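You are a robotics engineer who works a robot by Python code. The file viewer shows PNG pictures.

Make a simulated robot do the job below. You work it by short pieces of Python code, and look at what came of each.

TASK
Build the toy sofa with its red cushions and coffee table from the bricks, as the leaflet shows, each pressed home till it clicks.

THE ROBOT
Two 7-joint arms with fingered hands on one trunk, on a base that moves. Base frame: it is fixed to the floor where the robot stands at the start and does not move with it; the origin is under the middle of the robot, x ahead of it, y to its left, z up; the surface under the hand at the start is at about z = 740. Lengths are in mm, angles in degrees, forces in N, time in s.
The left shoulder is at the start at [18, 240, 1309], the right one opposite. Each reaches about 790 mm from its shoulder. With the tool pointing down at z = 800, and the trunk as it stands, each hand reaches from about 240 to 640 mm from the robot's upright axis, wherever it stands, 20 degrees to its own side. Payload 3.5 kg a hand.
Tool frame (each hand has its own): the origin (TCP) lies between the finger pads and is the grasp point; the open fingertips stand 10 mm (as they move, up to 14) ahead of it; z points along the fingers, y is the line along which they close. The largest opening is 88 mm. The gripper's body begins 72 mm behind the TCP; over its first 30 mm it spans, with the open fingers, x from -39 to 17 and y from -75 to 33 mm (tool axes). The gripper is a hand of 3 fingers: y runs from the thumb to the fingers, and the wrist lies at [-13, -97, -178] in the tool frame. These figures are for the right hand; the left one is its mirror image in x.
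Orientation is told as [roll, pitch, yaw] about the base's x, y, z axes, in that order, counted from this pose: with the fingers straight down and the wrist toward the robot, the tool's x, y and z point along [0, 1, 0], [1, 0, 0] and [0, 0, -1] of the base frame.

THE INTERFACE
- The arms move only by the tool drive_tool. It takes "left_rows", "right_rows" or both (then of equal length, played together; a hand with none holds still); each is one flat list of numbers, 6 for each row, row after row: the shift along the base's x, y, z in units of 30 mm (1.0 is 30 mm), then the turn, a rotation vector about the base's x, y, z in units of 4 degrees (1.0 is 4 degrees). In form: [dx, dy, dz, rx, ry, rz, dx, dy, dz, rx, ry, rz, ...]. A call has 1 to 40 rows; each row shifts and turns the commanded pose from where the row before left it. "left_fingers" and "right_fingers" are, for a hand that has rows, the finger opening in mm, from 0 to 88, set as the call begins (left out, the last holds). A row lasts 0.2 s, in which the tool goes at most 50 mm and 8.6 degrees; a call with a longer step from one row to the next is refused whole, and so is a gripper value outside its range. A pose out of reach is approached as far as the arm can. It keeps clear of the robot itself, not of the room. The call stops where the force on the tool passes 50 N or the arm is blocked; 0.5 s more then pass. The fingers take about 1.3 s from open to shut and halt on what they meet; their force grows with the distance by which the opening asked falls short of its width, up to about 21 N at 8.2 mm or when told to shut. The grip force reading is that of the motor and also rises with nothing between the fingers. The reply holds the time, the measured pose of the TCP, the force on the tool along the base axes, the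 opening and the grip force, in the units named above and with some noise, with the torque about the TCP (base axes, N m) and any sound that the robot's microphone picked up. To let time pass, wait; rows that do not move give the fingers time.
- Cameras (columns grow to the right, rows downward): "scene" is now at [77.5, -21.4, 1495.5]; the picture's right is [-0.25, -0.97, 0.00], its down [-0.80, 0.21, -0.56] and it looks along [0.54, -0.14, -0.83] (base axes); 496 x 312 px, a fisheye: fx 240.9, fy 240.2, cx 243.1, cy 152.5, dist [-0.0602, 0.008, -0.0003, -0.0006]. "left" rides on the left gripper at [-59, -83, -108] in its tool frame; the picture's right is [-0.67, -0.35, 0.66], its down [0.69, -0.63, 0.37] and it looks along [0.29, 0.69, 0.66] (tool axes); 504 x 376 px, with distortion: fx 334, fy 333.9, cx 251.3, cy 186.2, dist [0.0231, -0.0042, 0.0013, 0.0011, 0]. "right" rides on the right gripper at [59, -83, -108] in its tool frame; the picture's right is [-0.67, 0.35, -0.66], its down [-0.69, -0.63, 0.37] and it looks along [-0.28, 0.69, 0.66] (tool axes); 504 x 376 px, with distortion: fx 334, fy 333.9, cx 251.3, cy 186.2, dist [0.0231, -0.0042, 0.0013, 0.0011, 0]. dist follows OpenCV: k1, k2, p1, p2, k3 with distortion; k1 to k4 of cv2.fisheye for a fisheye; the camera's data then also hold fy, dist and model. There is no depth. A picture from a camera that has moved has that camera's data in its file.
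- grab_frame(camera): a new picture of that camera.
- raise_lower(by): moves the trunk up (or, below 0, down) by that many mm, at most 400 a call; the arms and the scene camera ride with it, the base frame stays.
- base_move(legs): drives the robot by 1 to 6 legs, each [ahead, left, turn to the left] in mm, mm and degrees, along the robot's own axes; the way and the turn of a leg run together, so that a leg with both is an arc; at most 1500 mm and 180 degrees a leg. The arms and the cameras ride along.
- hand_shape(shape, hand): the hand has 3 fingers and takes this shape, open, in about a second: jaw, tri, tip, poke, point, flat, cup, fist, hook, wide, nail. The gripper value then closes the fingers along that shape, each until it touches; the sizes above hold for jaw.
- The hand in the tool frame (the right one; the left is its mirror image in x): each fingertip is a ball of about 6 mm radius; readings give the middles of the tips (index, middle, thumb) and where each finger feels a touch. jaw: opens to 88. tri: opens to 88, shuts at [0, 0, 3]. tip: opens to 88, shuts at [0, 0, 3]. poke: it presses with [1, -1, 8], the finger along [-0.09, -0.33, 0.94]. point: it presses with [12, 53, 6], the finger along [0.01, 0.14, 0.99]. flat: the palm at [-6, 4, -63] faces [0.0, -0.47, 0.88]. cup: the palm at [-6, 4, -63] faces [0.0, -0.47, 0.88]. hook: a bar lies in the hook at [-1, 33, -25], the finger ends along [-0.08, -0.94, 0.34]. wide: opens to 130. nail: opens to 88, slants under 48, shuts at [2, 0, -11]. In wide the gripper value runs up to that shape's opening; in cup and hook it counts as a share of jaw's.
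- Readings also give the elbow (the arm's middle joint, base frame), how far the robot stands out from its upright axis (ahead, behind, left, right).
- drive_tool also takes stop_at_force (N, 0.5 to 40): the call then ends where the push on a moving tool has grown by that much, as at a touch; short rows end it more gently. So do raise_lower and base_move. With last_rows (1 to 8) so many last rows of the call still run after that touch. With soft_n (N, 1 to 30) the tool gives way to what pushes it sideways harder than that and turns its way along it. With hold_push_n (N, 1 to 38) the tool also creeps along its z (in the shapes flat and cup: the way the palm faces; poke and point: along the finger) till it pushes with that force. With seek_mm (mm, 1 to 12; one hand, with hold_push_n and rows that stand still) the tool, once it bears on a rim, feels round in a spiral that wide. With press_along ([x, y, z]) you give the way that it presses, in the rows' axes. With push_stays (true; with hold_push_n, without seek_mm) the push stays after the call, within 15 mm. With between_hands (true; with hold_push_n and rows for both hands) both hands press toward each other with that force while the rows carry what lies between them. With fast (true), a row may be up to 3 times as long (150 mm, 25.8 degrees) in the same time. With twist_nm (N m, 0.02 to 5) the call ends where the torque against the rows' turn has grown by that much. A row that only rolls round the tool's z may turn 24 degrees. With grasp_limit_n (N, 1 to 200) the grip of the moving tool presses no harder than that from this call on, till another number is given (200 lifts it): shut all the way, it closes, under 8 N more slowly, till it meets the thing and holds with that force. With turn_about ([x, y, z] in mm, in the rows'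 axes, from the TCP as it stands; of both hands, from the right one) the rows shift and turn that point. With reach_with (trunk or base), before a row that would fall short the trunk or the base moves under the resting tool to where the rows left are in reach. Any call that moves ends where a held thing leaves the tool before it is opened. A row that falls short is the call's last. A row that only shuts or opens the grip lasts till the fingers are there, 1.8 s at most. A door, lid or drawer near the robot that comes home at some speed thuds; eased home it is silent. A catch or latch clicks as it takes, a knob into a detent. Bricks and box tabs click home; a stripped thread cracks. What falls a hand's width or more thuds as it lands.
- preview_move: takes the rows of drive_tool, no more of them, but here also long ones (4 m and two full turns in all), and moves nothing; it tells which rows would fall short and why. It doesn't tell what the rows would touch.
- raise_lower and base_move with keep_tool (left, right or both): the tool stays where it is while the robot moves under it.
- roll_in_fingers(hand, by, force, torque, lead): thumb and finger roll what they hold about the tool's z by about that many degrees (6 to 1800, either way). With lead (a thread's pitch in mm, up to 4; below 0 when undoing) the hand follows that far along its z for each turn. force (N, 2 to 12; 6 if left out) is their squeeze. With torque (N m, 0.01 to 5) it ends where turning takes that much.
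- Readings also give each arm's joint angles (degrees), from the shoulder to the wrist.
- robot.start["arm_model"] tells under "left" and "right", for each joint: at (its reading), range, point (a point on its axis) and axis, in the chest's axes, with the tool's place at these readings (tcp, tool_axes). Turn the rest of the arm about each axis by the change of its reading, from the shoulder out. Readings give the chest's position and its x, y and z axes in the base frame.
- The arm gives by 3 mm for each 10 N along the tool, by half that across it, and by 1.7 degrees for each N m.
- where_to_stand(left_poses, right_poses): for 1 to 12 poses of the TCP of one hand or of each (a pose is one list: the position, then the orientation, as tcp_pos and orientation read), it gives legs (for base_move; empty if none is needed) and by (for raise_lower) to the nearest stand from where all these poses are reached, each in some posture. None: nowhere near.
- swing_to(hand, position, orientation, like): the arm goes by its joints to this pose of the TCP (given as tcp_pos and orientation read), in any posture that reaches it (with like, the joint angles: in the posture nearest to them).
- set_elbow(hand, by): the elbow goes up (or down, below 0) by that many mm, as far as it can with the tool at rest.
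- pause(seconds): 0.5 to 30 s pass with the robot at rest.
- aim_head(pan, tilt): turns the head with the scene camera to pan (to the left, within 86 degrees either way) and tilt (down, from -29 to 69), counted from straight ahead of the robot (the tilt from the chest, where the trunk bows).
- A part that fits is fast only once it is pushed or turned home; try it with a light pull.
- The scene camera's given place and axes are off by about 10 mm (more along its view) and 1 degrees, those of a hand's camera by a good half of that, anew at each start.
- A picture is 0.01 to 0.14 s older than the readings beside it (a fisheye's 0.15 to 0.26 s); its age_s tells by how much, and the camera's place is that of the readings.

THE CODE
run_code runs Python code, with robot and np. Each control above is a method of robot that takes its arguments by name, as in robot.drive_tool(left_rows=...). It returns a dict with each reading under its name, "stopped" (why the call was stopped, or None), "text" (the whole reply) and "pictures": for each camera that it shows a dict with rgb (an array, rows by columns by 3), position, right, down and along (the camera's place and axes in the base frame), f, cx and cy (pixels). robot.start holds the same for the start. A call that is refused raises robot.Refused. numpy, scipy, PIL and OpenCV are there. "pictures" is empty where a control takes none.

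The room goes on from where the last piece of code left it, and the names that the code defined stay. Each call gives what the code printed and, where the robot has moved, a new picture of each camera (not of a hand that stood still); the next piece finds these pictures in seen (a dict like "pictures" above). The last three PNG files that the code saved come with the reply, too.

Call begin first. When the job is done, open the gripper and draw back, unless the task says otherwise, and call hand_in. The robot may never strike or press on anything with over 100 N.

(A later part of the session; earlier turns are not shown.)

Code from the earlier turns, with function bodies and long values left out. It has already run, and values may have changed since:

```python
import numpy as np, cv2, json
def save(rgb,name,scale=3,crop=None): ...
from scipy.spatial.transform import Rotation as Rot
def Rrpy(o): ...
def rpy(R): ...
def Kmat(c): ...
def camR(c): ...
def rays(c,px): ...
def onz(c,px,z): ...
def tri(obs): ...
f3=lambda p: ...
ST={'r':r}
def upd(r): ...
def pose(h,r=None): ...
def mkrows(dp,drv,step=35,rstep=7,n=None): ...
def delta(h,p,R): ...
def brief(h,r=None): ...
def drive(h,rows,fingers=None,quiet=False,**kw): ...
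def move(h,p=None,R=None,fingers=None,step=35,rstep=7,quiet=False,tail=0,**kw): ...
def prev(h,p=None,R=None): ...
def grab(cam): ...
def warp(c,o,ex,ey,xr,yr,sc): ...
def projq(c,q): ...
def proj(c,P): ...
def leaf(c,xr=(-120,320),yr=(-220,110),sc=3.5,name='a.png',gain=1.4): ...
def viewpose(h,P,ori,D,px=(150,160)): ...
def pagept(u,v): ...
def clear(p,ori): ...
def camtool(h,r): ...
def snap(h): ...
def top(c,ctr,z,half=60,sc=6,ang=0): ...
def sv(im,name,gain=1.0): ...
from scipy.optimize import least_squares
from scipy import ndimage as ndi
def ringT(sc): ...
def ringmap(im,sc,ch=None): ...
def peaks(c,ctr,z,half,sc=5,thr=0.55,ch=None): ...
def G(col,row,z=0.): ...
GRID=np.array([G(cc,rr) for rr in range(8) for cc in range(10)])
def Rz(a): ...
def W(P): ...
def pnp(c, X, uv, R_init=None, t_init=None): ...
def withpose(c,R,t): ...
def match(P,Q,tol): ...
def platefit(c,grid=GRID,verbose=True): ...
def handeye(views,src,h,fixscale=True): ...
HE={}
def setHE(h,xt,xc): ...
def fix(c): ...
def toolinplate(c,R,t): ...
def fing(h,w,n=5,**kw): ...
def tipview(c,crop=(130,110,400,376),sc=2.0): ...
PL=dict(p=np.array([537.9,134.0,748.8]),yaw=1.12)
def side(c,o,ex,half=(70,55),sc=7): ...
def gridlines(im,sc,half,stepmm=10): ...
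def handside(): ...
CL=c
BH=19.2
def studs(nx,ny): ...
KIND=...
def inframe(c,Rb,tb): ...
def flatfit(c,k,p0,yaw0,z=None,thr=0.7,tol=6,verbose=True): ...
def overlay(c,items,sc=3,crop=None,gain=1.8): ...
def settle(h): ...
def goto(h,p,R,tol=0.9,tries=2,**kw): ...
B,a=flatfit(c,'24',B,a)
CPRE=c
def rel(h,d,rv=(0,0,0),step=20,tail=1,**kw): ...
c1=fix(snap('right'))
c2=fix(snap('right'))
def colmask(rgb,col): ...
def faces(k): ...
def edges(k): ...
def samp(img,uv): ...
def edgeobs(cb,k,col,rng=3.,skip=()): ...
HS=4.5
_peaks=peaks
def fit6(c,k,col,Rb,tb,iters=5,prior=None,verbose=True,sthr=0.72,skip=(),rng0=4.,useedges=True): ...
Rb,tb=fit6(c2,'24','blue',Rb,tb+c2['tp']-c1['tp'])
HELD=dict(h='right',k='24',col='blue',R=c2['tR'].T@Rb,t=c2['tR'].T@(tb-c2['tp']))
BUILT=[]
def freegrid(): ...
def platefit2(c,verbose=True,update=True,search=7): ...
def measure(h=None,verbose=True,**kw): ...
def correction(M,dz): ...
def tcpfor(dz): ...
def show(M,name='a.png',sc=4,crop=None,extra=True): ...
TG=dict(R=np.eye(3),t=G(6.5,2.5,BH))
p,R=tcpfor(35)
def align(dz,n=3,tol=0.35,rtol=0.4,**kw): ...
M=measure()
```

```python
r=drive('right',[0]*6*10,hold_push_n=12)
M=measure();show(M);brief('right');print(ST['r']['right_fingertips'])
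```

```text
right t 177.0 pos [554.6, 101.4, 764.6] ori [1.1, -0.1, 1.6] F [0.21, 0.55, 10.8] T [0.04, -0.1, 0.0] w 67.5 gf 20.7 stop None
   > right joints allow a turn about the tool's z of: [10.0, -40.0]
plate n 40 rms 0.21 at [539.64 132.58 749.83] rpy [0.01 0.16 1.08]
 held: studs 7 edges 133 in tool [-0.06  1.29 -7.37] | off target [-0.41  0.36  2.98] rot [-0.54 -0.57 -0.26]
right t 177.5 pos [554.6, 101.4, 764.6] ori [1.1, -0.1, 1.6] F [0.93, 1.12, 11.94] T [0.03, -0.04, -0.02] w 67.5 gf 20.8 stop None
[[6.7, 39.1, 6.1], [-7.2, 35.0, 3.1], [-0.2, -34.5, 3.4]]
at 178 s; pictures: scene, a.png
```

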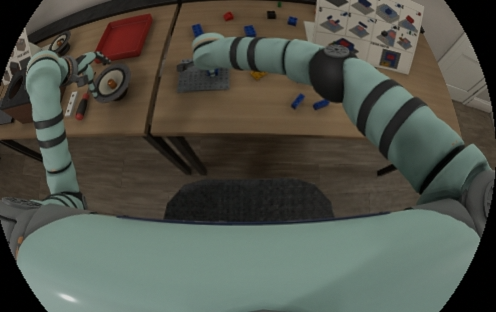

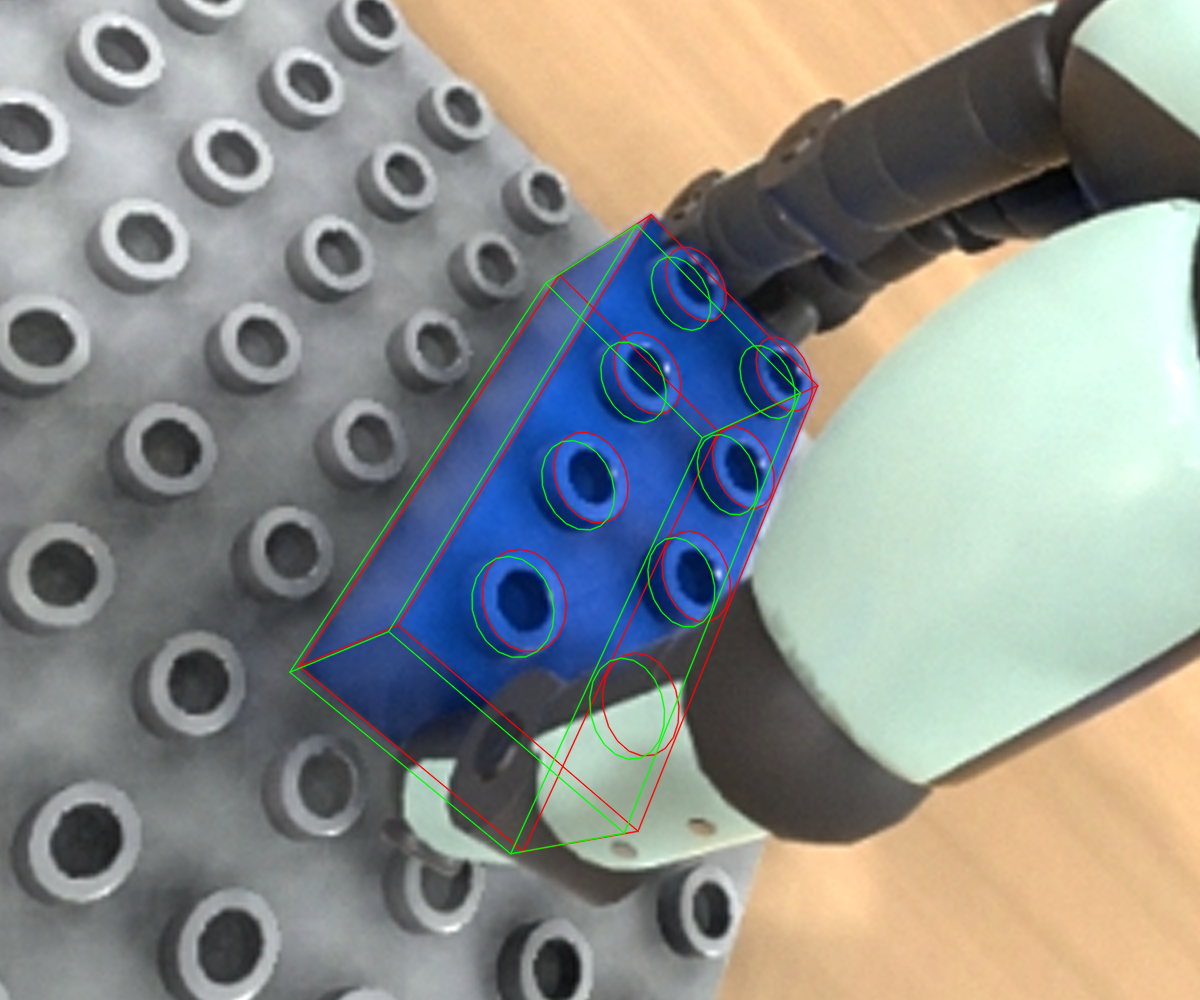

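```python
r=drive('right',[0]*6*10,hold_push_n=22)
M=measure();show(M);brief('right');print(ST['r']['right_fingertips'])
```

```text
right t 179.7 pos [553.2, 103.0, 764.1] ori [1.1, -0.5, 1.9] F [0.36, -0.05, 20.27] T [0.03, -0.1, 0.06] w 67.1 gf 20.7 stop None
   > right joints allow a turn about the tool's z of: [10.0, -40.0]
plate n 40 rms 0.21 at [538.2  133.48 750.09] rpy [-0.03 -0.06  1.2 ]
 held: studs 7 edges 127 in tool [-0.7   1.31 -8.22] | off target [-0.37  0.35  2.99] rot [-0.56 -0.57 -0.21]
right t 180.2 pos [553.2, 103.0, 764.1] ori [1.1, -0.5, 1.9] F [0.3, 0.23, 21.34] T [0.05, -0.11, 0.04] w 67.1 gf 21.7 stop None
[[6.9, 38.1, 4.8], [-8.3, 35.2, 2.8], [-0.2, -34.5, 3.4]]
at 180 s; pictures: scene, a.png
```

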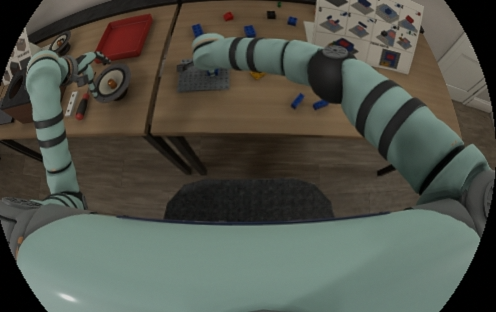

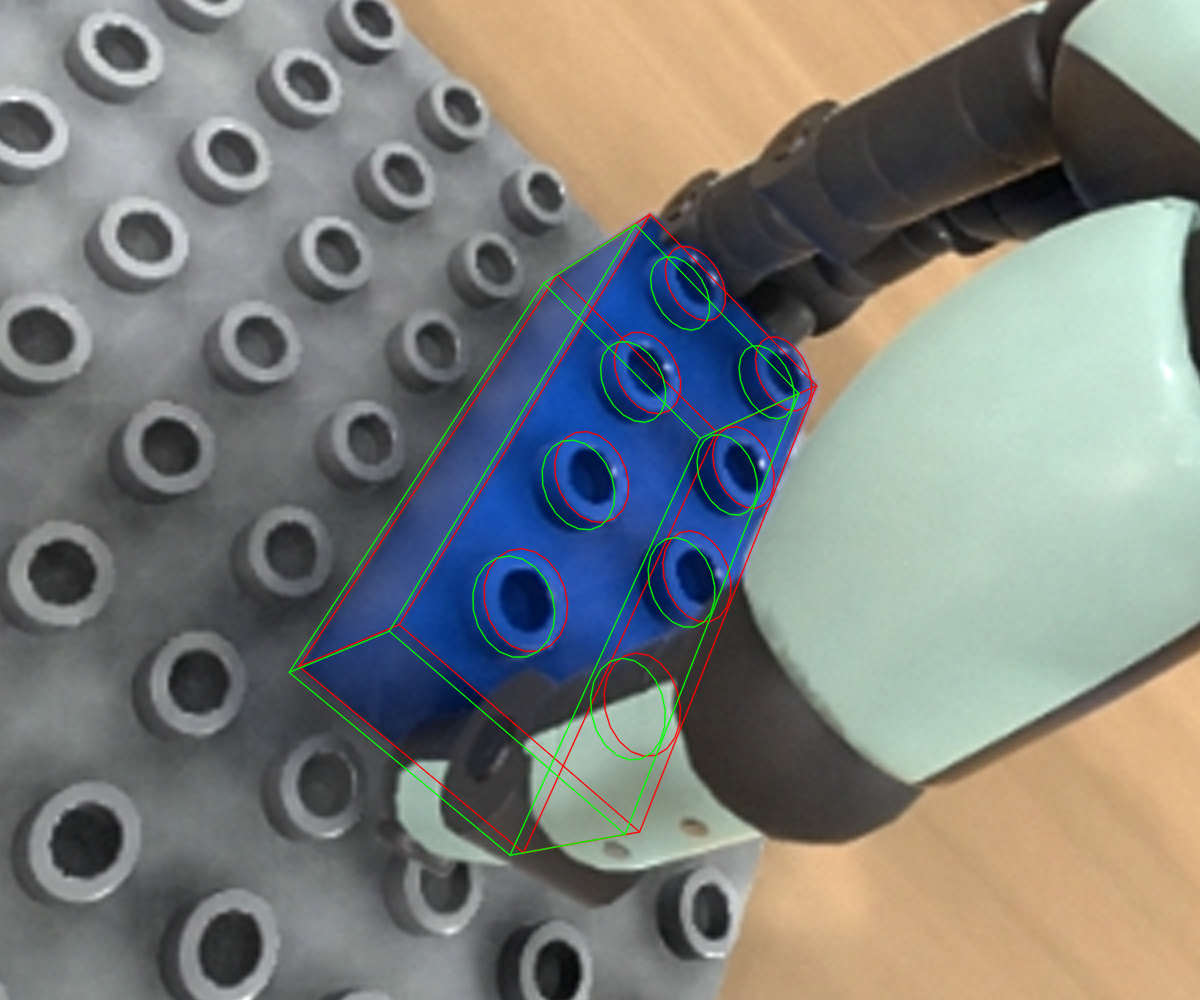

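```python
r=drive('right',[0]*6*8,hold_push_n=31)
M=measure();show(M);brief('right');print(ST['r']['right_fingertips'])
```

```text
right t 182.1 pos [553.1, 103.1, 760.8] ori [1.0, -0.1, 1.8] F [0.26, 0.09, 28.1] T [0.04, 0.1, 0.02] w 67.0 gf 21.4 stop None
   > right joints allow a turn about the tool's z of: [10.0, -40.0]
plate n 40 rms 0.21 at [537.52 133.47 750.32] rpy [-0.04  0.11  1.17]
 held: studs 6 edges 120 in tool [ -0.79   0.88 -11.63] | off target [-0.31  0.32  2.91] rot [-0.6  -0.54 -0.22]
right t 182.6 pos [553.0, 103.1, 760.8] ori [1.0, -0.1, 1.8] F [0.63, 0.41, 29.5] T [0.01, 0.08, 0.01] w 67.0 gf 21.1 stop None
[[6.7, 39.2, 5.6], [-8.3, 35.2, 2.8], [-0.2, -34.5, 3.4]]
at 183 s; pictures: scene, right, a.png
```

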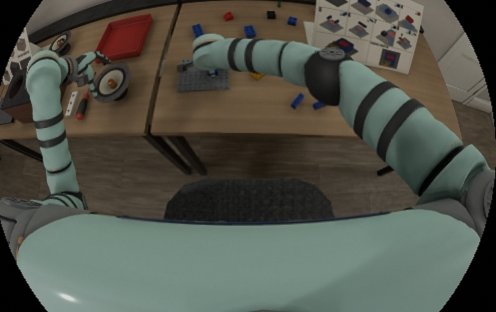

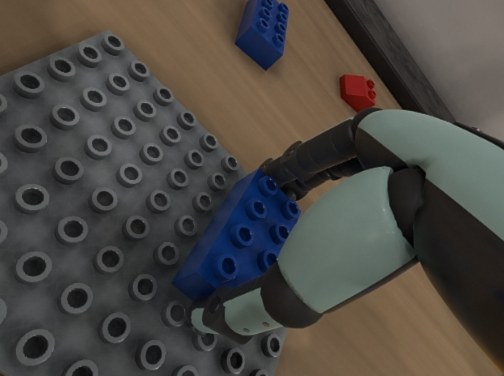

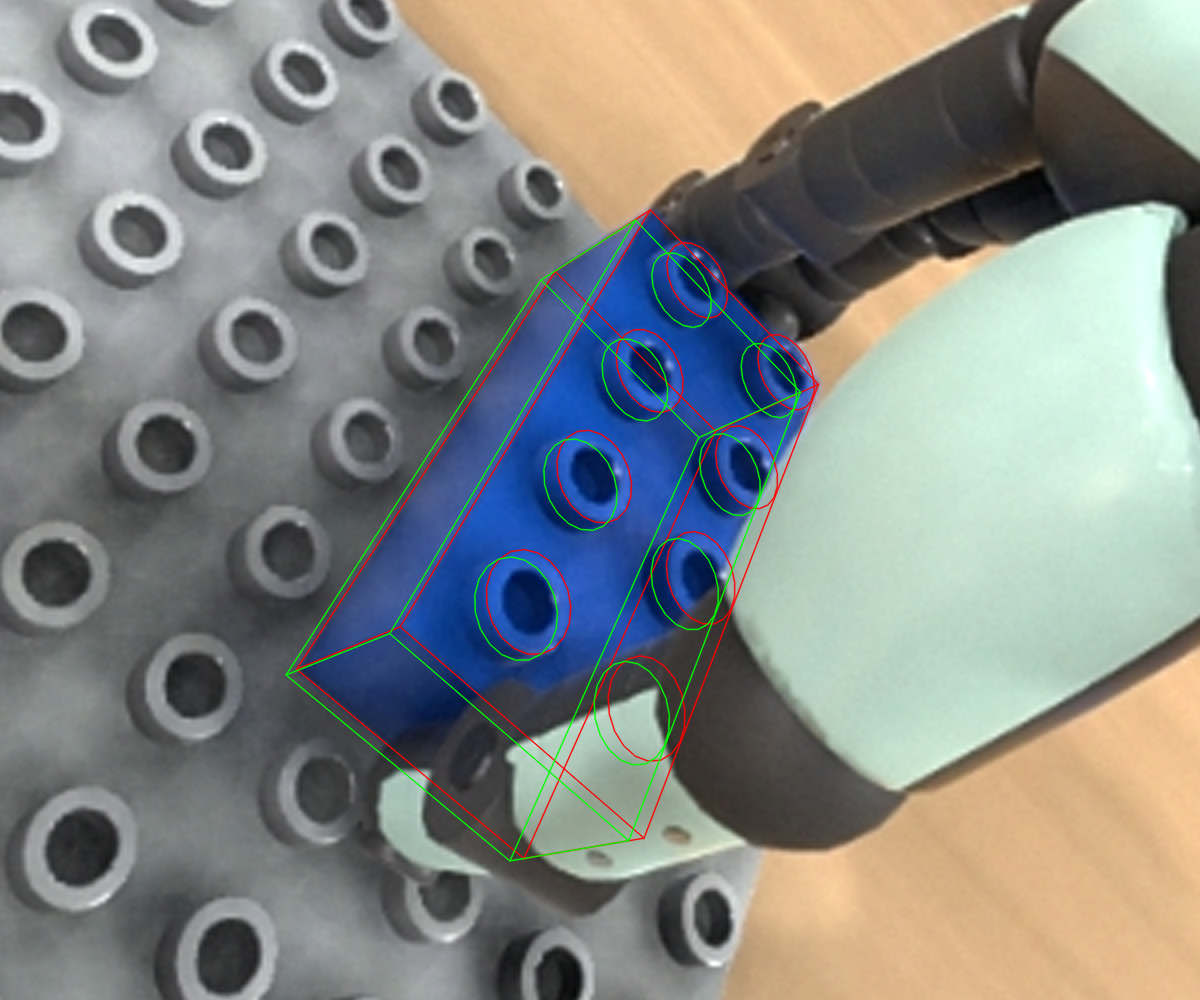

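```python
drive('right',[0]*6*10,hold_push_n=2)
fing('right',80,4);brief('right')
rel('right',(0,0,50),step=10)
def look(h,k,col,R=None,t=None,name='a.png',**kw):
    c=fix(snap(h));cp=platefit2(c)
    Rb,tb=fit6(cp,k,col,TG['R'] if R is None else R,TG['t']+[0,0,1.5] if t is None else t,verbose=False,**kw)
    print(' brick: studs',fit6.ns,'edges',len(fit6.eo),'off target',tb-TG['t'],'rot',Rot.from_matrix(Rb@TG['R'].T).as_euler('xyz',degrees=True))
    Rt=camR(cp)@HE[h]['M'].T;pt=cp['position']-Rt@HE[h]['p']
    M=dict(c=c,cp=cp,Rt=Rt,pt=pt,Rb=Rb,tb=tb);ST['M']=M
    if name: show(M,name)
    return M
M=look('right','24','blue')
r=upd(robot.hand_shape(shape='poke',hand='right'));brief('right');print(r['right_fingertips'])
```

```text
right t 184.8 pos [552.5, 102.6, 762.4] ori [1.0, 0.1, 1.8] F [0.35, 0.56, 5.82] T [0.01, 0.03, -0.02] w 67.6 gf 20.9 stop None
   > right joints allow a turn about the tool's z of: [20.0, -40.0]
right t 186.6 pos [552.9, 102.4, 761.5] ori [1.0, 0.0, 1.8] F [-0.23, 0.2, 0.59] T [-0.01, 0.0, 0.02] w 79.2 gf 0.1 stop None
   > right joints allow a turn about the tool's z of: [20.0, -40.0]
right t 188.2 pos [552.0, 104.5, 811.7] ori [1.0, 0.0, 1.8] F [-0.2, -0.6, -0.6] T [0.01, -0.01, -0.01] w 79.6 gf 0.0 stop None
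   > right joints allow a turn about the tool's z of: [30.0, -40.0]
plate n 37 rms 0.19 at [537.29 135.37 750.06] rpy [ 0.01 -0.16  1.2 ]
 brick: studs 8 edges 164 off target [-3.31 -0.39  3.31] rot [-0.19 -0.29  0.36]
right t 190.3 pos [551.9, 104.6, 811.5] ori [1.0, 0.0, 1.8] F [-0.5, 0.5, 0.0] T [-0.02, -0.02, 0.03] w 0.2 gf 0.1 stop None
[[0.8, 7.2, 4.0], [-8.1, -3.2, -37.0], [7.8, 1.7, -32.9]]
at 190 s; pictures: scene, right, a.png
```

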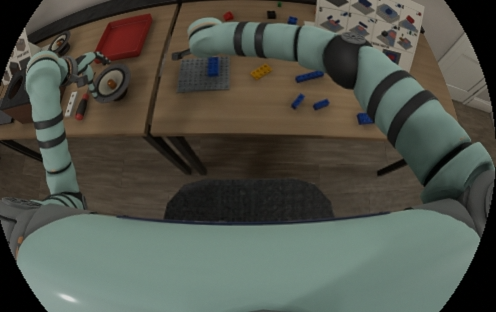

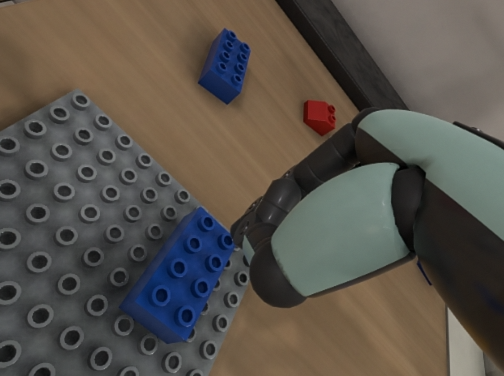

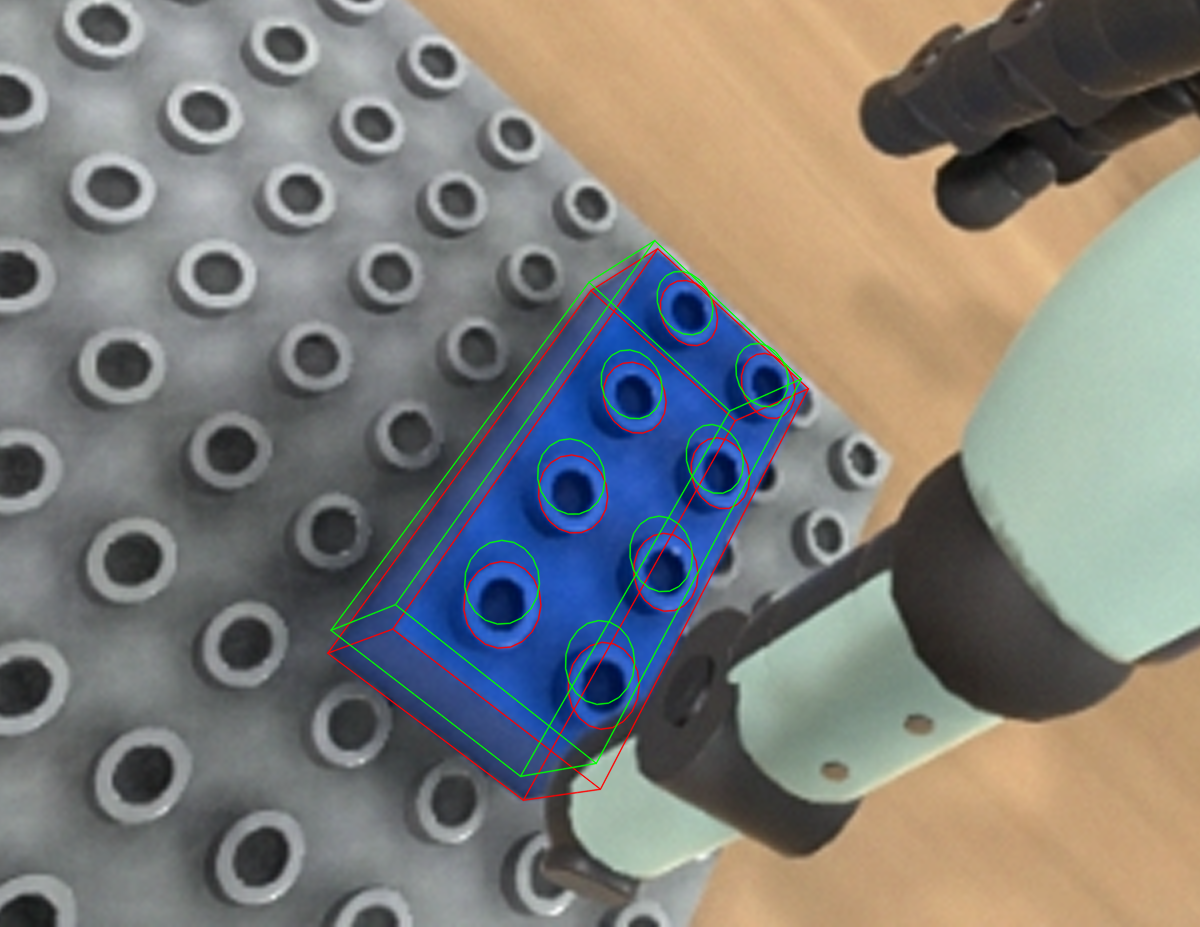

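```python
upd(robot.hand_shape(shape='tri',hand='right'))
VW=[M['cp']]
def multiview(views,k,R,t,thr=0.72):
    S=KIND[k]['S']
    for it in range(3):
        obs=[]
        for cp in views:
            cb=inframe(cp,R,t);pk=peaks(cb,(0,0),0,(KIND[k]['Wd']/2+8,KIND[k]['L']/2+8),thr=thr)
            if len(pk):
                i,j=match(pk,S,5 if it==0 else 1.5)
                if len(i): obs.append((cp,S[j],proj(cb,pk[i,:3])))
        def f(v):
            Rr_=R@Rot.from_rotvec(v[:3],degrees=True).as_matrix()
            return np.concatenate([(proj(cp,X@Rr_.T+t+v[3:])-uv).ravel() for cp,X,uv in obs]+[v[:3]*0.01])
        o=least_squares(f,np.zeros(6),loss='soft_l1',f_scale=0.3);R=R@Rot.from_rotvec(o.x[:3],degrees=True).as_matrix();t=t+o.x[3:]
    print('multi: n',[len(x[1]) for x in obs],'rms %.2f'%np.sqrt((o.fun**2).mean()),'t',t,'rpy',Rot.from_matrix(R).as_euler('xyz',degrees=True))
    return R,t
ctr=W(TG['t'])
for o,D,px in[([0,0,70],190,(150,190)),([0,-25,10],190,(150,190))]:
    p=viewpose('right',ctr,o,D,px=px);p[2]=max(p[2],805);move('right',p,o,tail=1,quiet=True)
    M=look('right','24','blue',M['Rb'],M['tb'],name='b.png');VW.append(M['cp'])
R,t=multiview(VW,'24',M['Rb'],M['tb']);print(t-TG['t'])
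```

```text
plate n 62 rms 0.15 at [537.77 134.07 748.37] rpy [-0.16 -0.19  1.17]
 brick: studs 8 edges 168 off target [-3.3   0.86  2.74] rot [ 0.69 -0.32  0.09]
plate n 48 rms 0.14 at [537.66 133.55 749.03] rpy [-0.09  0.2   1.11]
 brick: studs 8 edges 137 off target [-2.93  0.05  3.59] rot [-0.01 -0.27  0.35]
multi: n [8, 8, 8] rms 0.10 t [ 12.21 -32.04  23.3 ] rpy [-0.06 -0.11  0.27]
[-3.79 -0.04  4.1 ]
at 203 s; pictures: scene, right, b.png
```

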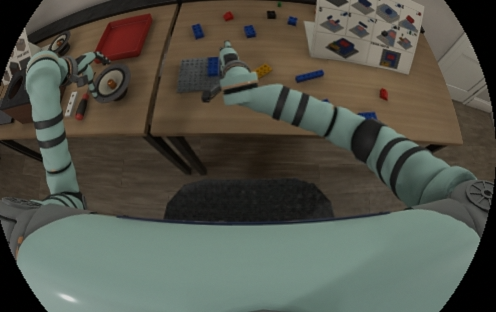

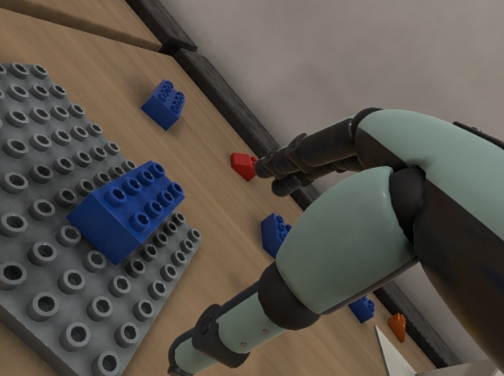

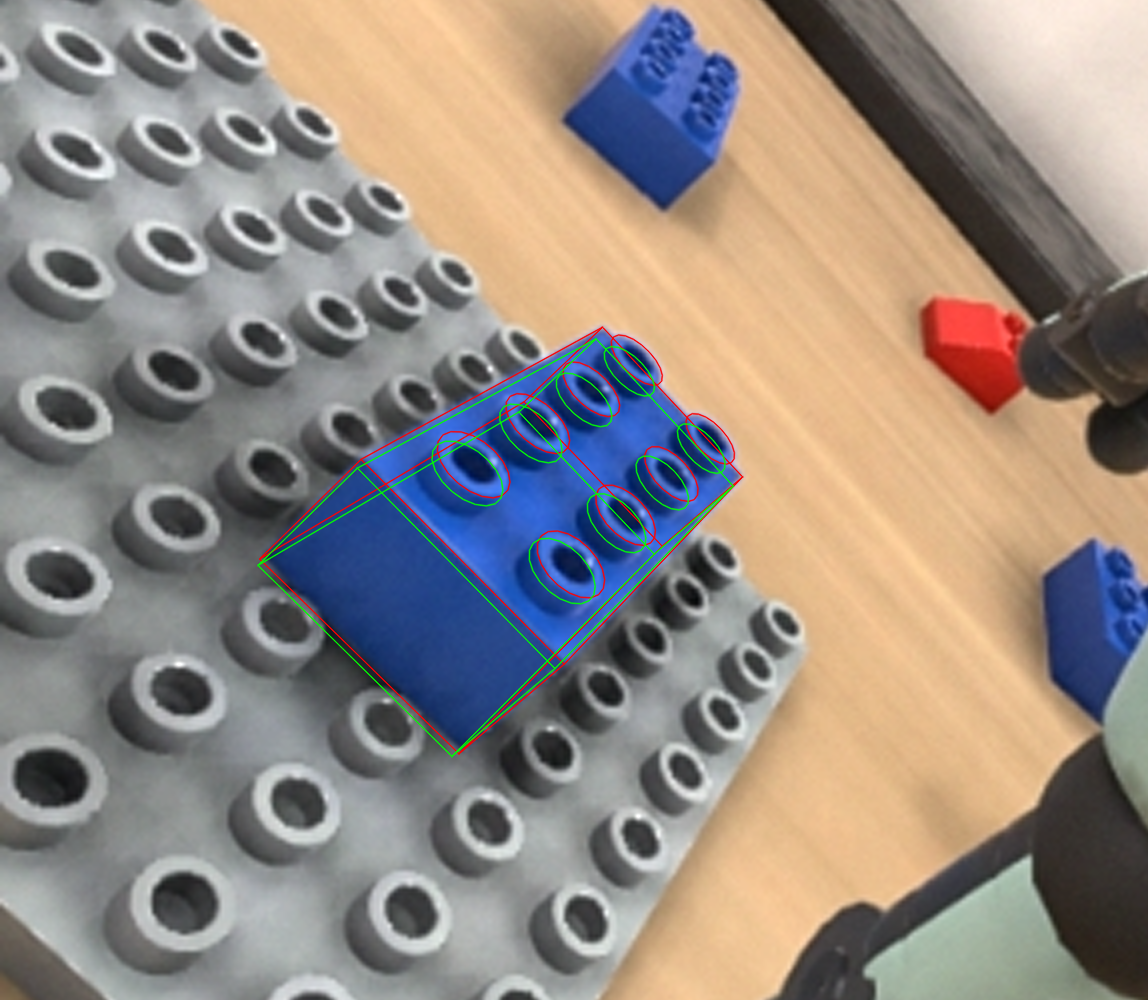

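```python
RT,TT=R.copy(),t.copy()
def radial(cb,q,rs,na=36):
    an=np.arange(na)*2*np.pi/na
    P=q+np.stack([np.outer(np.cos(an),rs),np.outer(np.sin(an),rs),np.zeros((na,len(rs)))],-1)
    uv=proj(cb,P.reshape(-1,3))
    if 'g' not in cb or cb.get('gid')!=id(cb['rgb']): cb['g']=ndi.spline_filter(cb['rgb'].astype(float).sum(2),3);cb['gid']=id(cb['rgb'])
    return an,ndi.map_coordinates(cb['g'],[uv[:,1],uv[:,0]],order=3,prefilter=False,mode='nearest').reshape(na,len(rs))
cp=VW[0];rs=np.arange(0,7,0.25)
for q in cp['X'][[5,20,30]]:
    print(q,proj(cp,q));print(np.round(radial(cp,q,rs)[1].mean(0)))
cb=inframe(cp,RT,TT);print(np.round(radial(cb,KIND['24']['S'][1],rs)[1].mean(0)))
sv(top(cp,(0,16),0,(60,64),9),'a.png',1.6)
# residual pattern
pk=peaks(cp,(0,0),0,(92,76),thr=0.7);i,j=match(pk,GRID,1.5)
for a_,b_ in zip(i,j): print(GRID[b_,:2],pk[a_,:2]-GRID[b_,:2],'%.2f'%pk[a_,3],np.round(proj(cp,GRID[b_])[0]))
```

```text
[56. -8.  0.] [[183.46 194.89]]
[115. 115. 116. 116. 115. 113. 109. 106. 105. 111. 132. 171. 222. 270. 303. 315. 312. 297. 275. 252. 232. 221. 217. 218. 220. 222. 223. 224.]
[ 8. 56.  0.] [[ 36.44 167.84]]
[ 98.  98.  99. 102. 103. 103. 103. 104. 101.  99. 112. 157. 228. 288. 310. 309. 307. 298. 270. 232. 205. 198. 200. 202. 205. 209. 214. 217.]
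[-24.   8.   0.] [[ 68.96 283.54]]
[ 91.  89.  84.  79.  79.  79.  79.  81.  83.  81.  86. 119. 183. 241. 262. 260. 261. 256. 227. 182. 157. 155. 160. 165. 169. 172. 173. 175.]
[ 79.  79.  79.  77.  73.  69.  67.  66.  64.  62.  69.  96. 142. 180. 195. 198. 199. 197. 183. 159. 142. 137. 138. 140. 141. 143. 146. 149.]
[56. 72.] [-0.05 -0.05] 0.95 [81. 99.]
[56. 56.] [-0.02 -0.02] 0.94 [103. 120.]
[56. 40.] [-0.04 -0.02] 0.96 [125. 140.]
[56. 24.] [0.   0.01] 0.95 [145. 159.]
[56.  8.] [-0.01  0.02] 0.95 [165. 177.]
[56. -8.] [0.08 0.06] 0.94 [183. 195.]
[ 56. -72.] [ 0.03 -0.1 ] 0.94 [251. 259.]
[40. -8.] [0.12 0.14] 0.85 [170. 212.]
[ 40. -56.] [ 0.11 -0.82] 0.72 [226. 262.]
[40. 72.] [ 0.01 -0.04] 0.94 [ 60. 112.]
[40. 56.] [-0.02 -0.04] 0.95 [ 84. 134.]
[40. 40.] [-0.01 -0.02] 0.95 [107. 155.]
[40. 24.] [0.   0.01] 0.95 [129. 175.]
[40.  8.] [0.02 0.1 ] 0.93 [150. 194.]
[ 40. -72.] [ 0.05 -0.  ] 0.93 [243. 278.]
[24. 72.] [ 0.02 -0.09] 0.94 [ 35. 127.]
[24. 56.] [-0.    0.01] 0.94 [ 62. 150.]
[24. 40.] [-0. -0.] 0.94 [ 87. 172.]
[24. 24.] [0.04 0.05] 0.94 [111. 192.]
[24.  8.] [0.02 0.17] 0.92 [134. 212.]
[24. -8.] [0.07 0.22] 0.80 [155. 231.]
[ 8. 56.] [ 0.07 -0.07] 0.93 [ 36. 168.]
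[ 8. 40.] [0.07 0.01] 0.94 [ 64. 191.]
[ 8. 24.] [0.04 0.06] 0.93 [ 90. 212.]
[8. 8.] [0.05 0.15] 0.91 [115. 233.]
[ 8. -8.] [0.01 0.32] 0.82 [138. 252.]
[-8. 40.] [ 0.04 -0.04] 0.95 [ 38. 212.]
[-8. 24.] [ 0.04 -0.02] 0.94 [ 66. 235.]
[-8.  8.] [0.   0.09] 0.94 [ 94. 256.]
[-8. -8.] [0.01 0.27] 0.86 [119. 277.]
[-24.  24.] [ 0.03 -0.08] 0.95 [ 39. 261.]
[-24.   8.] [ 0.   -0.05] 0.94 [ 69. 284.]
[-24.  -8.] [-0.07 -0.  ] 0.93 [ 97. 305.]
[-24. -24.] [-0.28 -0.  ] 0.79 [124. 325.]
[-24. -40.] [-0.27 -0.17] 0.76 [149. 344.]
[-40.   8.] [-0.02 -0.1 ] 0.95 [ 40. 315.]
[-40.  -8.] [-0.03 -0.12] 0.94 [ 72. 337.]
[-40. -24.] [-0.04 -0.15] 0.91 [101. 358.]
at 203 s; pictures: a.png
```

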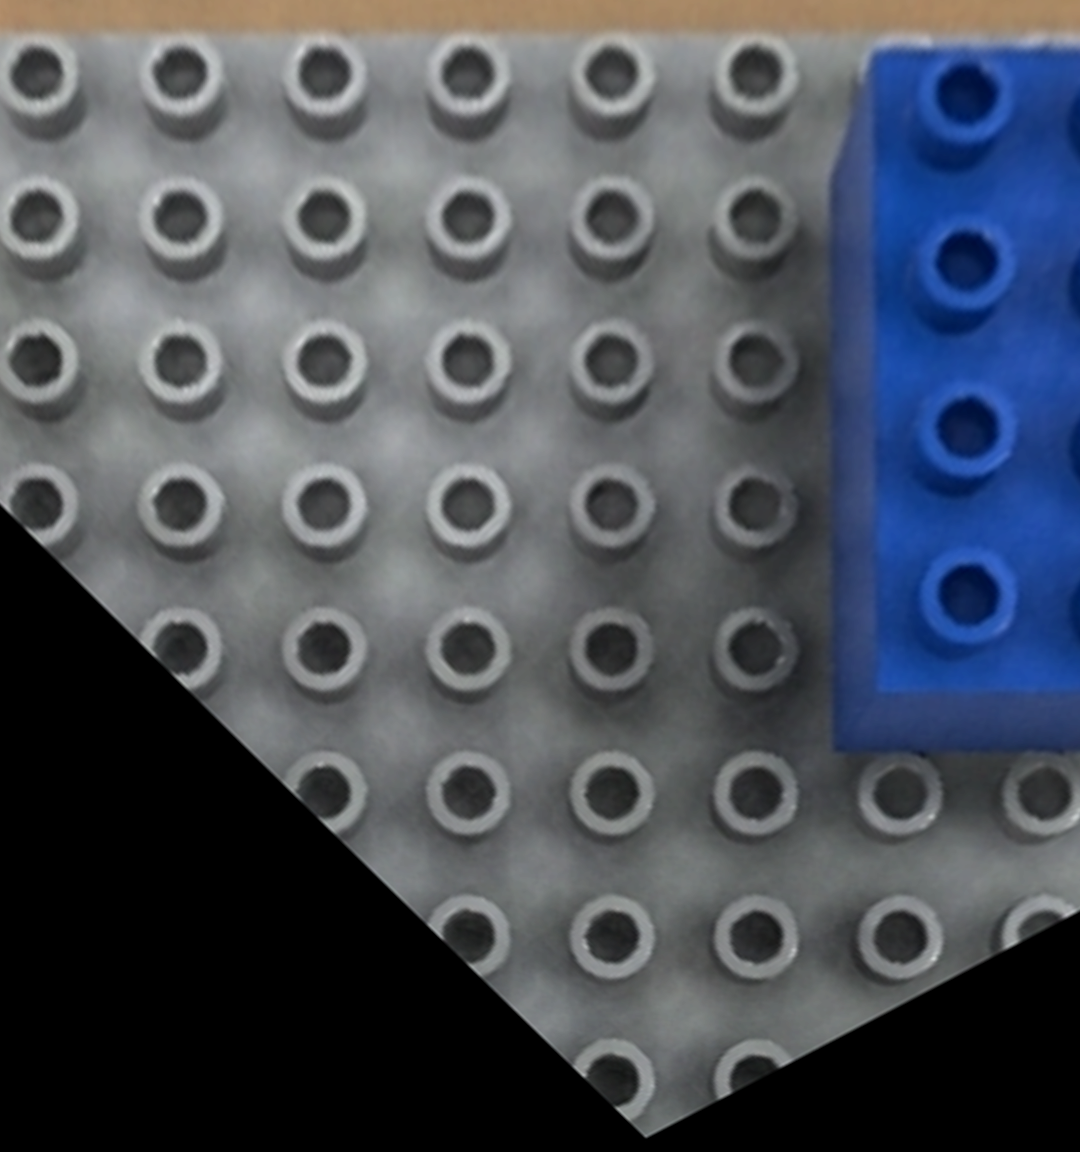

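```python
_GC={}
def gray(c):
    k=id(c['rgb'])
    if k not in _GC:
        if len(_GC)>20: _GC.clear()
        _GC[k]=(c['rgb'],ndi.spline_filter(c['rgb'].astype(float).sum(2),3))
    return _GC[k][1]
def rim(cb,q,na=32):
    an=np.arange(na)*2*np.pi/na;rs=np.arange(1.5,4.3,0.1);q=np.array(q,float);g=gray(cb);cs=np.c_[np.cos(an),np.sin(an)]
    for it in range(2):
        P=q+np.stack([np.outer(cs[:,0],rs),np.outer(cs[:,1],rs),np.zeros((na,len(rs)))],-1);uv=proj(cb,P.reshape(-1,3))
        pr=ndi.map_coordinates(g,[uv[:,1],uv[:,0]],order=3,prefilter=False,mode='nearest').reshape(na,len(rs))
        d=pr[:,2:]-pr[:,:-2];rr=rs[1:-1];mx=d.max(1,keepdims=True)
        w=np.clip(d-0.5*mx,0,None)+1e-9;re=(w*rr).sum(1)/w.sum(1);A=np.c_[cs,np.ones(na)];wt=(mx[:,0]>0.25*np.median(mx))*1.
        w0=wt.copy()
        for _ in range(5):
            x=np.linalg.lstsq(A*wt[:,None],re*wt,rcond=None)[0];res=re-A@x;wt=w0/np.sqrt(1+(res/0.1)**2)
        q[:2]+=x[:2]
    return q,x[2],np.mean(abs(res)<0.25)
def peaks(c,ctr,z,half,sc=5,thr=0.55,ch=None):
    pk=_peaks(c,ctr,z,half,sc,thr,ch);out=[]
    for p in pk:
        q,r,fr=rim(c,p[:3])
        if fr>0.78 and 2.4<r<3.5 and np.linalg.norm(q-p[:3])<1: out.append(np.r_[q,p[3]])
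    return np.array(out).reshape(-1,4)
VW=[platefit2(withpose(cp,Rz(PL['yaw'])@camR(cp),W(cp['position'])),update=False) for cp in VW]
RT,TT=multiview(VW,'24',RT,TT);print(TT-TG['t'])
for cp in VW:
    for ue in(False,True):
        R,t=fit6(cp,'24','blue',RT,TT,useedges=ue,verbose=False);print(ue,fit6.ns,t-TT,Rot.from_matrix(R@RT.T).as_euler('xyz',degrees=True))
    eo=edgeobs(inframe(cp,RT,TT),'24','blue',2.);cb=inframe(cp,RT,TT);E=edges('24');ctr=proj(cb,[[0,0,-14]])[0]
    for ei in sorted(set(o[0] for o in eo)):
        rr=[]
        for o in eo:
            if o[0]==ei:
                u=proj(cb,[E[ei][0]*(1-o[1])+E[ei][1]*o[1]])[0];rr.append((o[2]-u)@o[3]*np.sign((u-ctr)@o[3]))
        print('   edge',E[ei].mean(0),len(rr),'%.2f px outward'%np.median(rr))
```

```text
plate n 37 rms 0.10 at [537.57 133.58 749.09] rpy [-0.03  0.08  1.08]
plate n 62 rms 0.10 at [537.64 133.62 748.92] rpy [0.03 0.08 1.13]
plate n 49 rms 0.09 at [537.57 133.55 749.1 ] rpy [-0.    0.01  1.08]
multi: n [8, 8, 8] rms 0.07 t [ 12.19 -32.04  23.34] rpy [-0.03 -0.18  0.32]
[-3.81 -0.04  4.14]
False 8 [ 0.09 -0.05 -0.11] [-0.    0.03  0.03]
True 8 [ 0.6  -0.41 -1.02] [-0.16 -0.34  0.12]
   edge [31.9  0.  -4.5] 9 -0.01 px outward
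   edge [ 31.9  15.9 -14.1] 11 -0.27 px outward
   edge [  0.  -15.9  -4.5] 22 -0.12 px outward
   edge [-31.9   0.   -4.5] 16 -0.65 px outward
   edge [-31.9   0.  -23.7] 19 -0.73 px outward
   edge [-31.9 -15.9 -14.1] 3 -0.61 px outward
   edge [ 0.  15.9 -4.5] 39 -0.38 px outward
   edge [  0.   15.9 -23.7] 40 -0.48 px outward
False 8 [-0.09 -0.17  0.22] [-0.2   0.07  0.01]
True 8 [ 0.43  0.9  -1.43] [ 0.72 -0.43 -0.24]
   edge [31.9  0.  -4.5] 14 -0.27 px outward
   edge [  0.  -15.9  -4.5] 34 -1.07 px outward
   edge [  0.  -15.9 -23.7] 41 -0.82 px outward
   edge [ 31.9 -15.9 -14.1] 11 -0.63 px outward
   edge [-31.9   0.   -4.5] 13 -1.71 px outward
   edge [-31.9   0.  -23.7] 17 -1.08 px outward
   edge [-31.9 -15.9 -14.1] 1 -0.32 px outward
   edge [ 0.  15.9 -4.5] 21 0.08 px outward
   edge [-31.9  15.9 -14.1] 11 -0.64 px outward
False 8 [ 0.35  0.05 -0.19] [ 0.01 -0.14 -0.01]
True 8 [ 1.03  0.1  -0.56] [ 0.01 -0.25  0.04]
   edge [31.9  0.  -4.5] 3 0.06 px outward
   edge [  0.  -15.9  -4.5] 38 -0.45 px outward
   edge [-31.9   0.   -4.5] 20 -0.16 px outward
   edge [-31.9   0.  -23.7] 16 -1.00 px outward
   edge [-31.9 -15.9 -14.1] 11 -0.49 px outward
   edge [ 0.  15.9 -4.5] 39 -0.02 px outward
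   edge [-31.9  15.9 -14.1] 11 -0.48 px outward
at 203 s; pictures: none, as the robot has not moved
```

```python
obs=[(inframe(cp,RT,TT),edgeobs(inframe(cp,RT,TT),'24','blue',2.5)) for cp in VW]
for cc in (CL,CPRE,c2):
    R,t=fit6(cc,'24','blue',Rz(53.3),B if cc is not c2 else B+[0,0,41],useedges=False);cb=inframe(cc,R,t);obs.append((cb,edgeobs(cb,'24','blue',2.5)))
def f(v,sub):
    global HS
    HS=v[0];KIND['24'].update(H=v[1],L=v[2],Wd=v[3]);E=edges('24');r=[]
    for cb,eo in sub:
        P=np.array([E[o[0]][0]*(1-o[1])+E[o[0]][1]*o[1] for o in eo])
        r.append(((proj(cb,P)-np.array([o[2] for o in eo]))*np.array([o[3] for o in eo])).sum(1))
    return np.concatenate(r)
for sub in(obs[:3],obs[3:],obs):
    o=least_squares(f,[4.5,19.2,63.8,31.8],args=(sub,),loss='cauchy',f_scale=.3);print(o.x,np.median(abs(o.fun)))
HS=4.5;KIND['24'].update(H=19.2,L=63.8,Wd=31.8)
```

```text
fit 24 studs 8 edge pts 0 med res 0.08 at [407.82 154.61 761.09] rpy [-0.24  0.06 53.37]
fit 24 studs 7 edge pts 0 med res 0.11 at [408.92 153.77 762.36] rpy [-0.25 -0.23 53.45]
fit 24 studs 7 edge pts 0 med res 0.09 at [408.92 154.35 802.97] rpy [-0.87 -0.25 52.89]
[ 4.36 18.74 63.38 31.5 ] 0.18858458418597912
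[ 4.42 19.38 63.37 31.43] 0.15784453925505726
[ 4.39 19.   63.36 31.5 ] 0.20688360787085092
at 203 s; pictures: none, as the robot has not moved
```

```python
HS=4.4
for k,(l,w) in {'24':(4,2),'22':(2,2),'13':(3,1),'16':(6,1),'p24':(4,2),'11':(1,1),'sl':(2,2)}.items():
    KIND[k].update(L=l*16-0.6,Wd=w*16-0.55,H=19.05 if k!='p24' else 6.3)
def fit6(c,k,col,Rb,tb,iters=5,prior=None,verbose=True,sthr=0.66,skip=(),rng0=4.,ew=None):
    S=KIND[k]['S'];R00=Rb.copy()
    if ew is None: ew=0.12 if k in('24','p24') else 0.3
    for it in range(iters):
        cb=inframe(c,Rb,tb);pk=peaks(cb,(0,0),0,(KIND[k]['Wd']/2+8,KIND[k]['L']/2+8),thr=sthr)
        i,j=match(pk,S,6 if it==0 else 2) if len(pk) else ([],[])
        uv=proj(cb,pk[i,:3]) if len(i) else np.zeros((0,2))
        eo=edgeobs(cb,k,col,rng0 if it<3 else 1.75,skip) if ew>0 and (it>0 or len(i)<1) else []
        pr=(prior or 0.02) if (eo or len(i)>=4) else 3.
        def f(v):
            R=Rb@Rot.from_rotvec(v[:3],degrees=True).as_matrix();t=tb+Rb@v[3:6];r=[]
            if len(i): r.append((proj(c,S[j]@R.T+t)-uv).ravel()*2)
            if eo:
                E=edges(k);P=np.array([E[o[0]][0]*(1-o[1])+E[o[0]][1]*o[1] for o in eo])
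                e=((proj(c,P@R.T+t)-np.array([o[2] for o in eo]))*np.array([o[3] for o in eo])).sum(1)
                fs=0.6 if it>2 else 1.5
                r.append(np.sign(e)*fs*np.sqrt(np.log1p((e/fs)**2))*ew)
            r.append(Rot.from_matrix(R00.T@R).as_rotvec(degrees=True)*pr);r.append(v[3:]*(0.01 if eo or len(i)>=3 else 0.1))
            return np.concatenate(r)
        o=least_squares(f,np.zeros(6),loss='soft_l1',f_scale=0.5)
        tb=tb+Rb@o.x[3:6];Rb=Rb@Rot.from_rotvec(o.x[:3],degrees=True).as_matrix()
    if verbose: print('fit',k,'studs',len(i),'edge pts',len(eo),'at',tb,'rpy',Rot.from_matrix(Rb).as_euler('xyz',degrees=True))
    fit6.eo=eo;fit6.ns=len(i)
    return Rb,tb
for cp in VW:
    R,t=fit6(cp,'24','blue',RT,TT,verbose=False);print(fit6.ns,t-TT,Rot.from_matrix(R@RT.T).as_euler('xyz',degrees=True))
def yawof(R): return np.degrees(np.arctan2(R[1,0],R[0,0]))
def approach(h,k,col,Rb,tb,dyaw=0,depth=6.5,off=(0,0),open_=None,hover=28):
    """hand comes down round a brick (world pose Rb,tb); TCP ends depth under the stud tops"""
    def tgt(): return tb+Rb@np.array([off[0],off[1],0])-[0,0,depth],[0,0,yawof(Rb)+dyaw]
    p,o=tgt();move(h,p+[0,0,hover+12],o,fingers=open_,tail=2,quiet=True)
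    for dz in(hover-10,0,0):
        c=fix(snap(h));Rb,tb=fit6(c,k,col,Rz(yawof(Rb)),tb,prior=0.3)
        p,o=tgt();dp,drv=delta(h,p+[0,0,dz],o)
        if dz==0 and np.linalg.norm(dp)<0.8: break
        r=drive(h,mkrows(dp,drv,step=8)+[0]*6,stop_at_force=4,quiet=True)
        if r['stopped']: brief(h);break
    c=fix(snap(h));Rb,tb=fit6(c,k,col,Rz(yawof(Rb)),tb,prior=0.3)
    HELD.update(h=h,k=k,col=col,R=c['tR'].T@Rb,t=c['tR'].T@(tb-c['tp']));print('in tool',HELD['t'])
    return c,Rb,tb
def inhand(name='a.png',**kw):
    h=HELD['h'];c=fix(snap(h));Rb,tb=fit6(c,HELD['k'],HELD['col'],c['tR']@HELD['R'],c['tp']+c['tR']@HELD['t'],**kw)
    HELD.update(R=c['tR'].T@Rb,t=c['tR'].T@(tb-c['tp']));print('in tool',HELD['t'],'tips',c['r'][h+'_fingertips'],'touch',c['r'].get(h+'_touch'))
    if name: sv(overlay(c,[(HELD['k'],Rb,tb,(255,0,0))],4,(100,120,400,376)),name)
    return c
move('right',W(TT)+[0,0,60],[0,0,1],tail=0,quiet=True)
c,Rb,tb=approach('right','24','blue',Rz(PL['yaw'])@RT,W(TT))
fing('right',0,8);brief('right')
rel('right',(0,0,6),step=3)
M=measure();show(M)
```

```text
8 [ 0.08 -0.05 -0.1 ] [0.   0.03 0.03]
8 [-0.04 -0.05  0.03] [ 0.01 -0.06 -0.04]
8 [ 0.23  0.05 -0.12] [ 0.03 -0.12  0.  ]
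fit 24 studs 8 edge pts 155 at [549.81 101.65 773.62] rpy [-0.01  0.17  1.23]
fit 24 studs 7 edge pts 146 at [550.32 102.95 772.47] rpy [-0.27 -0.01  1.5 ]
fit 24 studs 7 edge pts 128 at [551.15 101.83 772.26] rpy [-0.18 -0.27  1.5 ]
fit 24 studs 7 edge pts 128 at [551.13 101.83 772.31] rpy [-0.11 -0.15  1.48]
in tool [-0.5   0.14 -7.1 ]
right t 223.3 pos [551.1, 102.3, 765.2] ori [-0.2, -0.2, 1.7] F [-0.25, -0.09, 0.08] T [-0.01, -0.04, 0.04] w 56.5 gf 21.2 stop None
   > right joints allow a turn about the tool's z of: [20.0, -40.0]
right t 224.4 pos [550.1, 102.6, 772.1] ori [0.3, 0.3, 1.6] F [-0.4, -1.0, -0.4] T [-0.04, -0.01, 0.0] w 56.5 gf 20.8 stop None
   > right joints allow a turn about the tool's z of: [20.0, -40.0]
plate n 42 rms 0.09 at [537.11 134.64 750.24] rpy [-0.03  0.12  0.71]
 held: studs 7 edges 133 in tool [-0.39  3.18 -7.73] | off target [-0.24 -0.59 10.3 ] rot [ 1.08  0.07 -0.1 ]
at 225 s; pictures: scene, right, a.png
```

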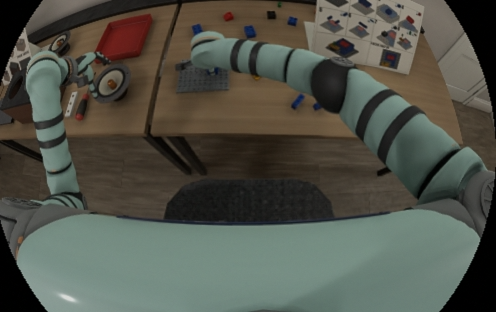

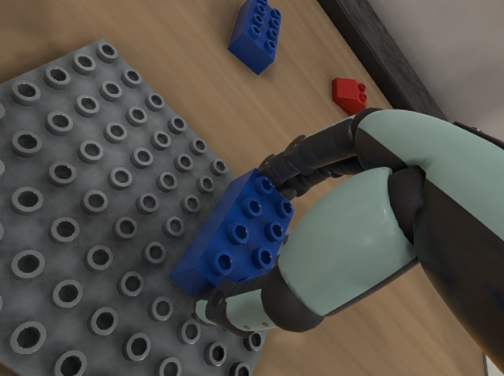

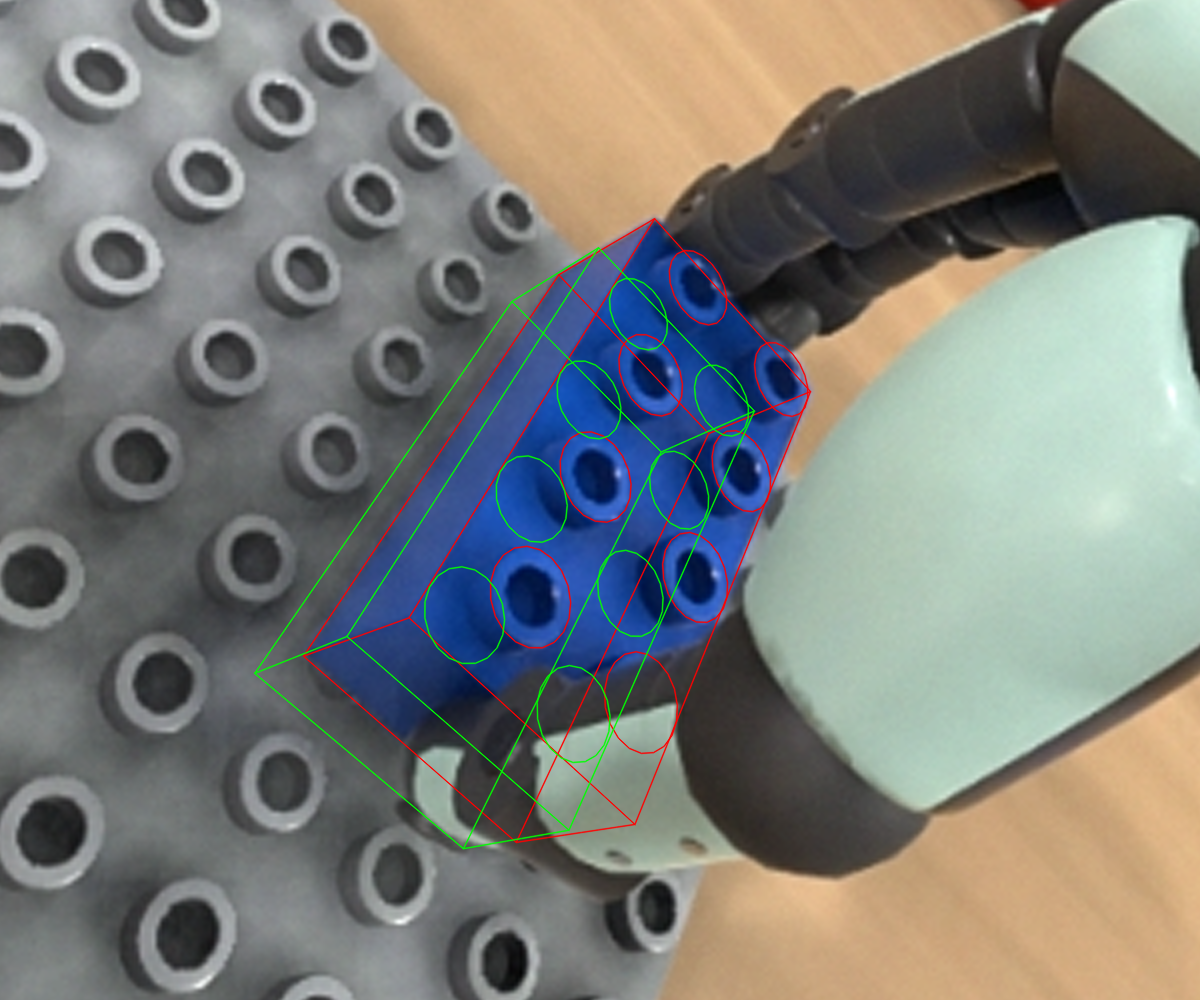

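```python
def boff(M):
    b=np.array([0,0,-HS-KIND[HELD['k']]['H']]);return (M['tb']+M['Rb']@b)-(TG['t']+TG['R']@b)
M=align(6.5,n=4);print('bottom off',boff(M))
rel('right',(0,0,-6),step=1,tail=2,stop_at_force=4)
M=measure();show(M);print('bottom off',boff(M))
```

```text
plate n 42 rms 0.11 at [537.5  135.25 750.04] rpy [-0.13 -0.12  0.8 ]
 held: studs 7 edges 132 in tool [-0.43  3.22 -7.69] | off target [-0.01 -0.75  6.86] rot [-0.04 -0.34 -0.09]
plate n 42 rms 0.12 at [537.56 135.46 749.67] rpy [0.02 0.13 0.71]
 held: studs 7 edges 132 in tool [-0.42  3.22 -7.68] | off target [0.18 0.32 6.84] rot [-0.06  0.21 -0.1 ]
plate n 42 rms 0.12 at [536.84 135.32 749.59] rpy [-0.11  0.17  0.71]
 held: studs 7 edges 131 in tool [-0.94  3.62 -7.55] | off target [ 0.15 -0.67  6.06] rot [0.28 0.   1.19]
plate n 42 rms 0.12 at [536.84 135.38 749.59] rpy [-0.06  0.12  0.71]
 held: studs 7 edges 132 in tool [-0.31  3.64 -7.57] | off target [ 0.16 -0.15  6.58] rot [ 0.53 -0.01 -0.95]
bottom off [0.17 0.07 6.58]
right t 231.4 pos [550.5, 103.1, 765.3] ori [-1.0, 0.1, 0.6] F [0.3, 0.2, 0.8] T [-0.03, 0.03, 0.05] w 55.8 gf 21.0 stop stopped in row 6 (right hand): the force on the tool changed by as much as was asked; the commanded pose now lies on the row's line, as far along as the tool got
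   > right joints allow a turn about the tool's z of: [10.0, -40.0]
   > stopped in row 6 (right hand): the force on the tool changed by as much as was asked; the commanded pose now lies on the row's line, as far along as the tool got
plate n 42 rms 0.11 at [536.77 134.46 749.73] rpy [-0.03  0.09  0.73]
 held: studs 7 edges 133 in tool [-0.04  3.56 -7.85] | off target [0.87 0.55 4.22] rot [-0.35  0.24 -1.18]
bottom off [0.77 0.41 4.23]
at 232 s; pictures: scene, right, a.png
```

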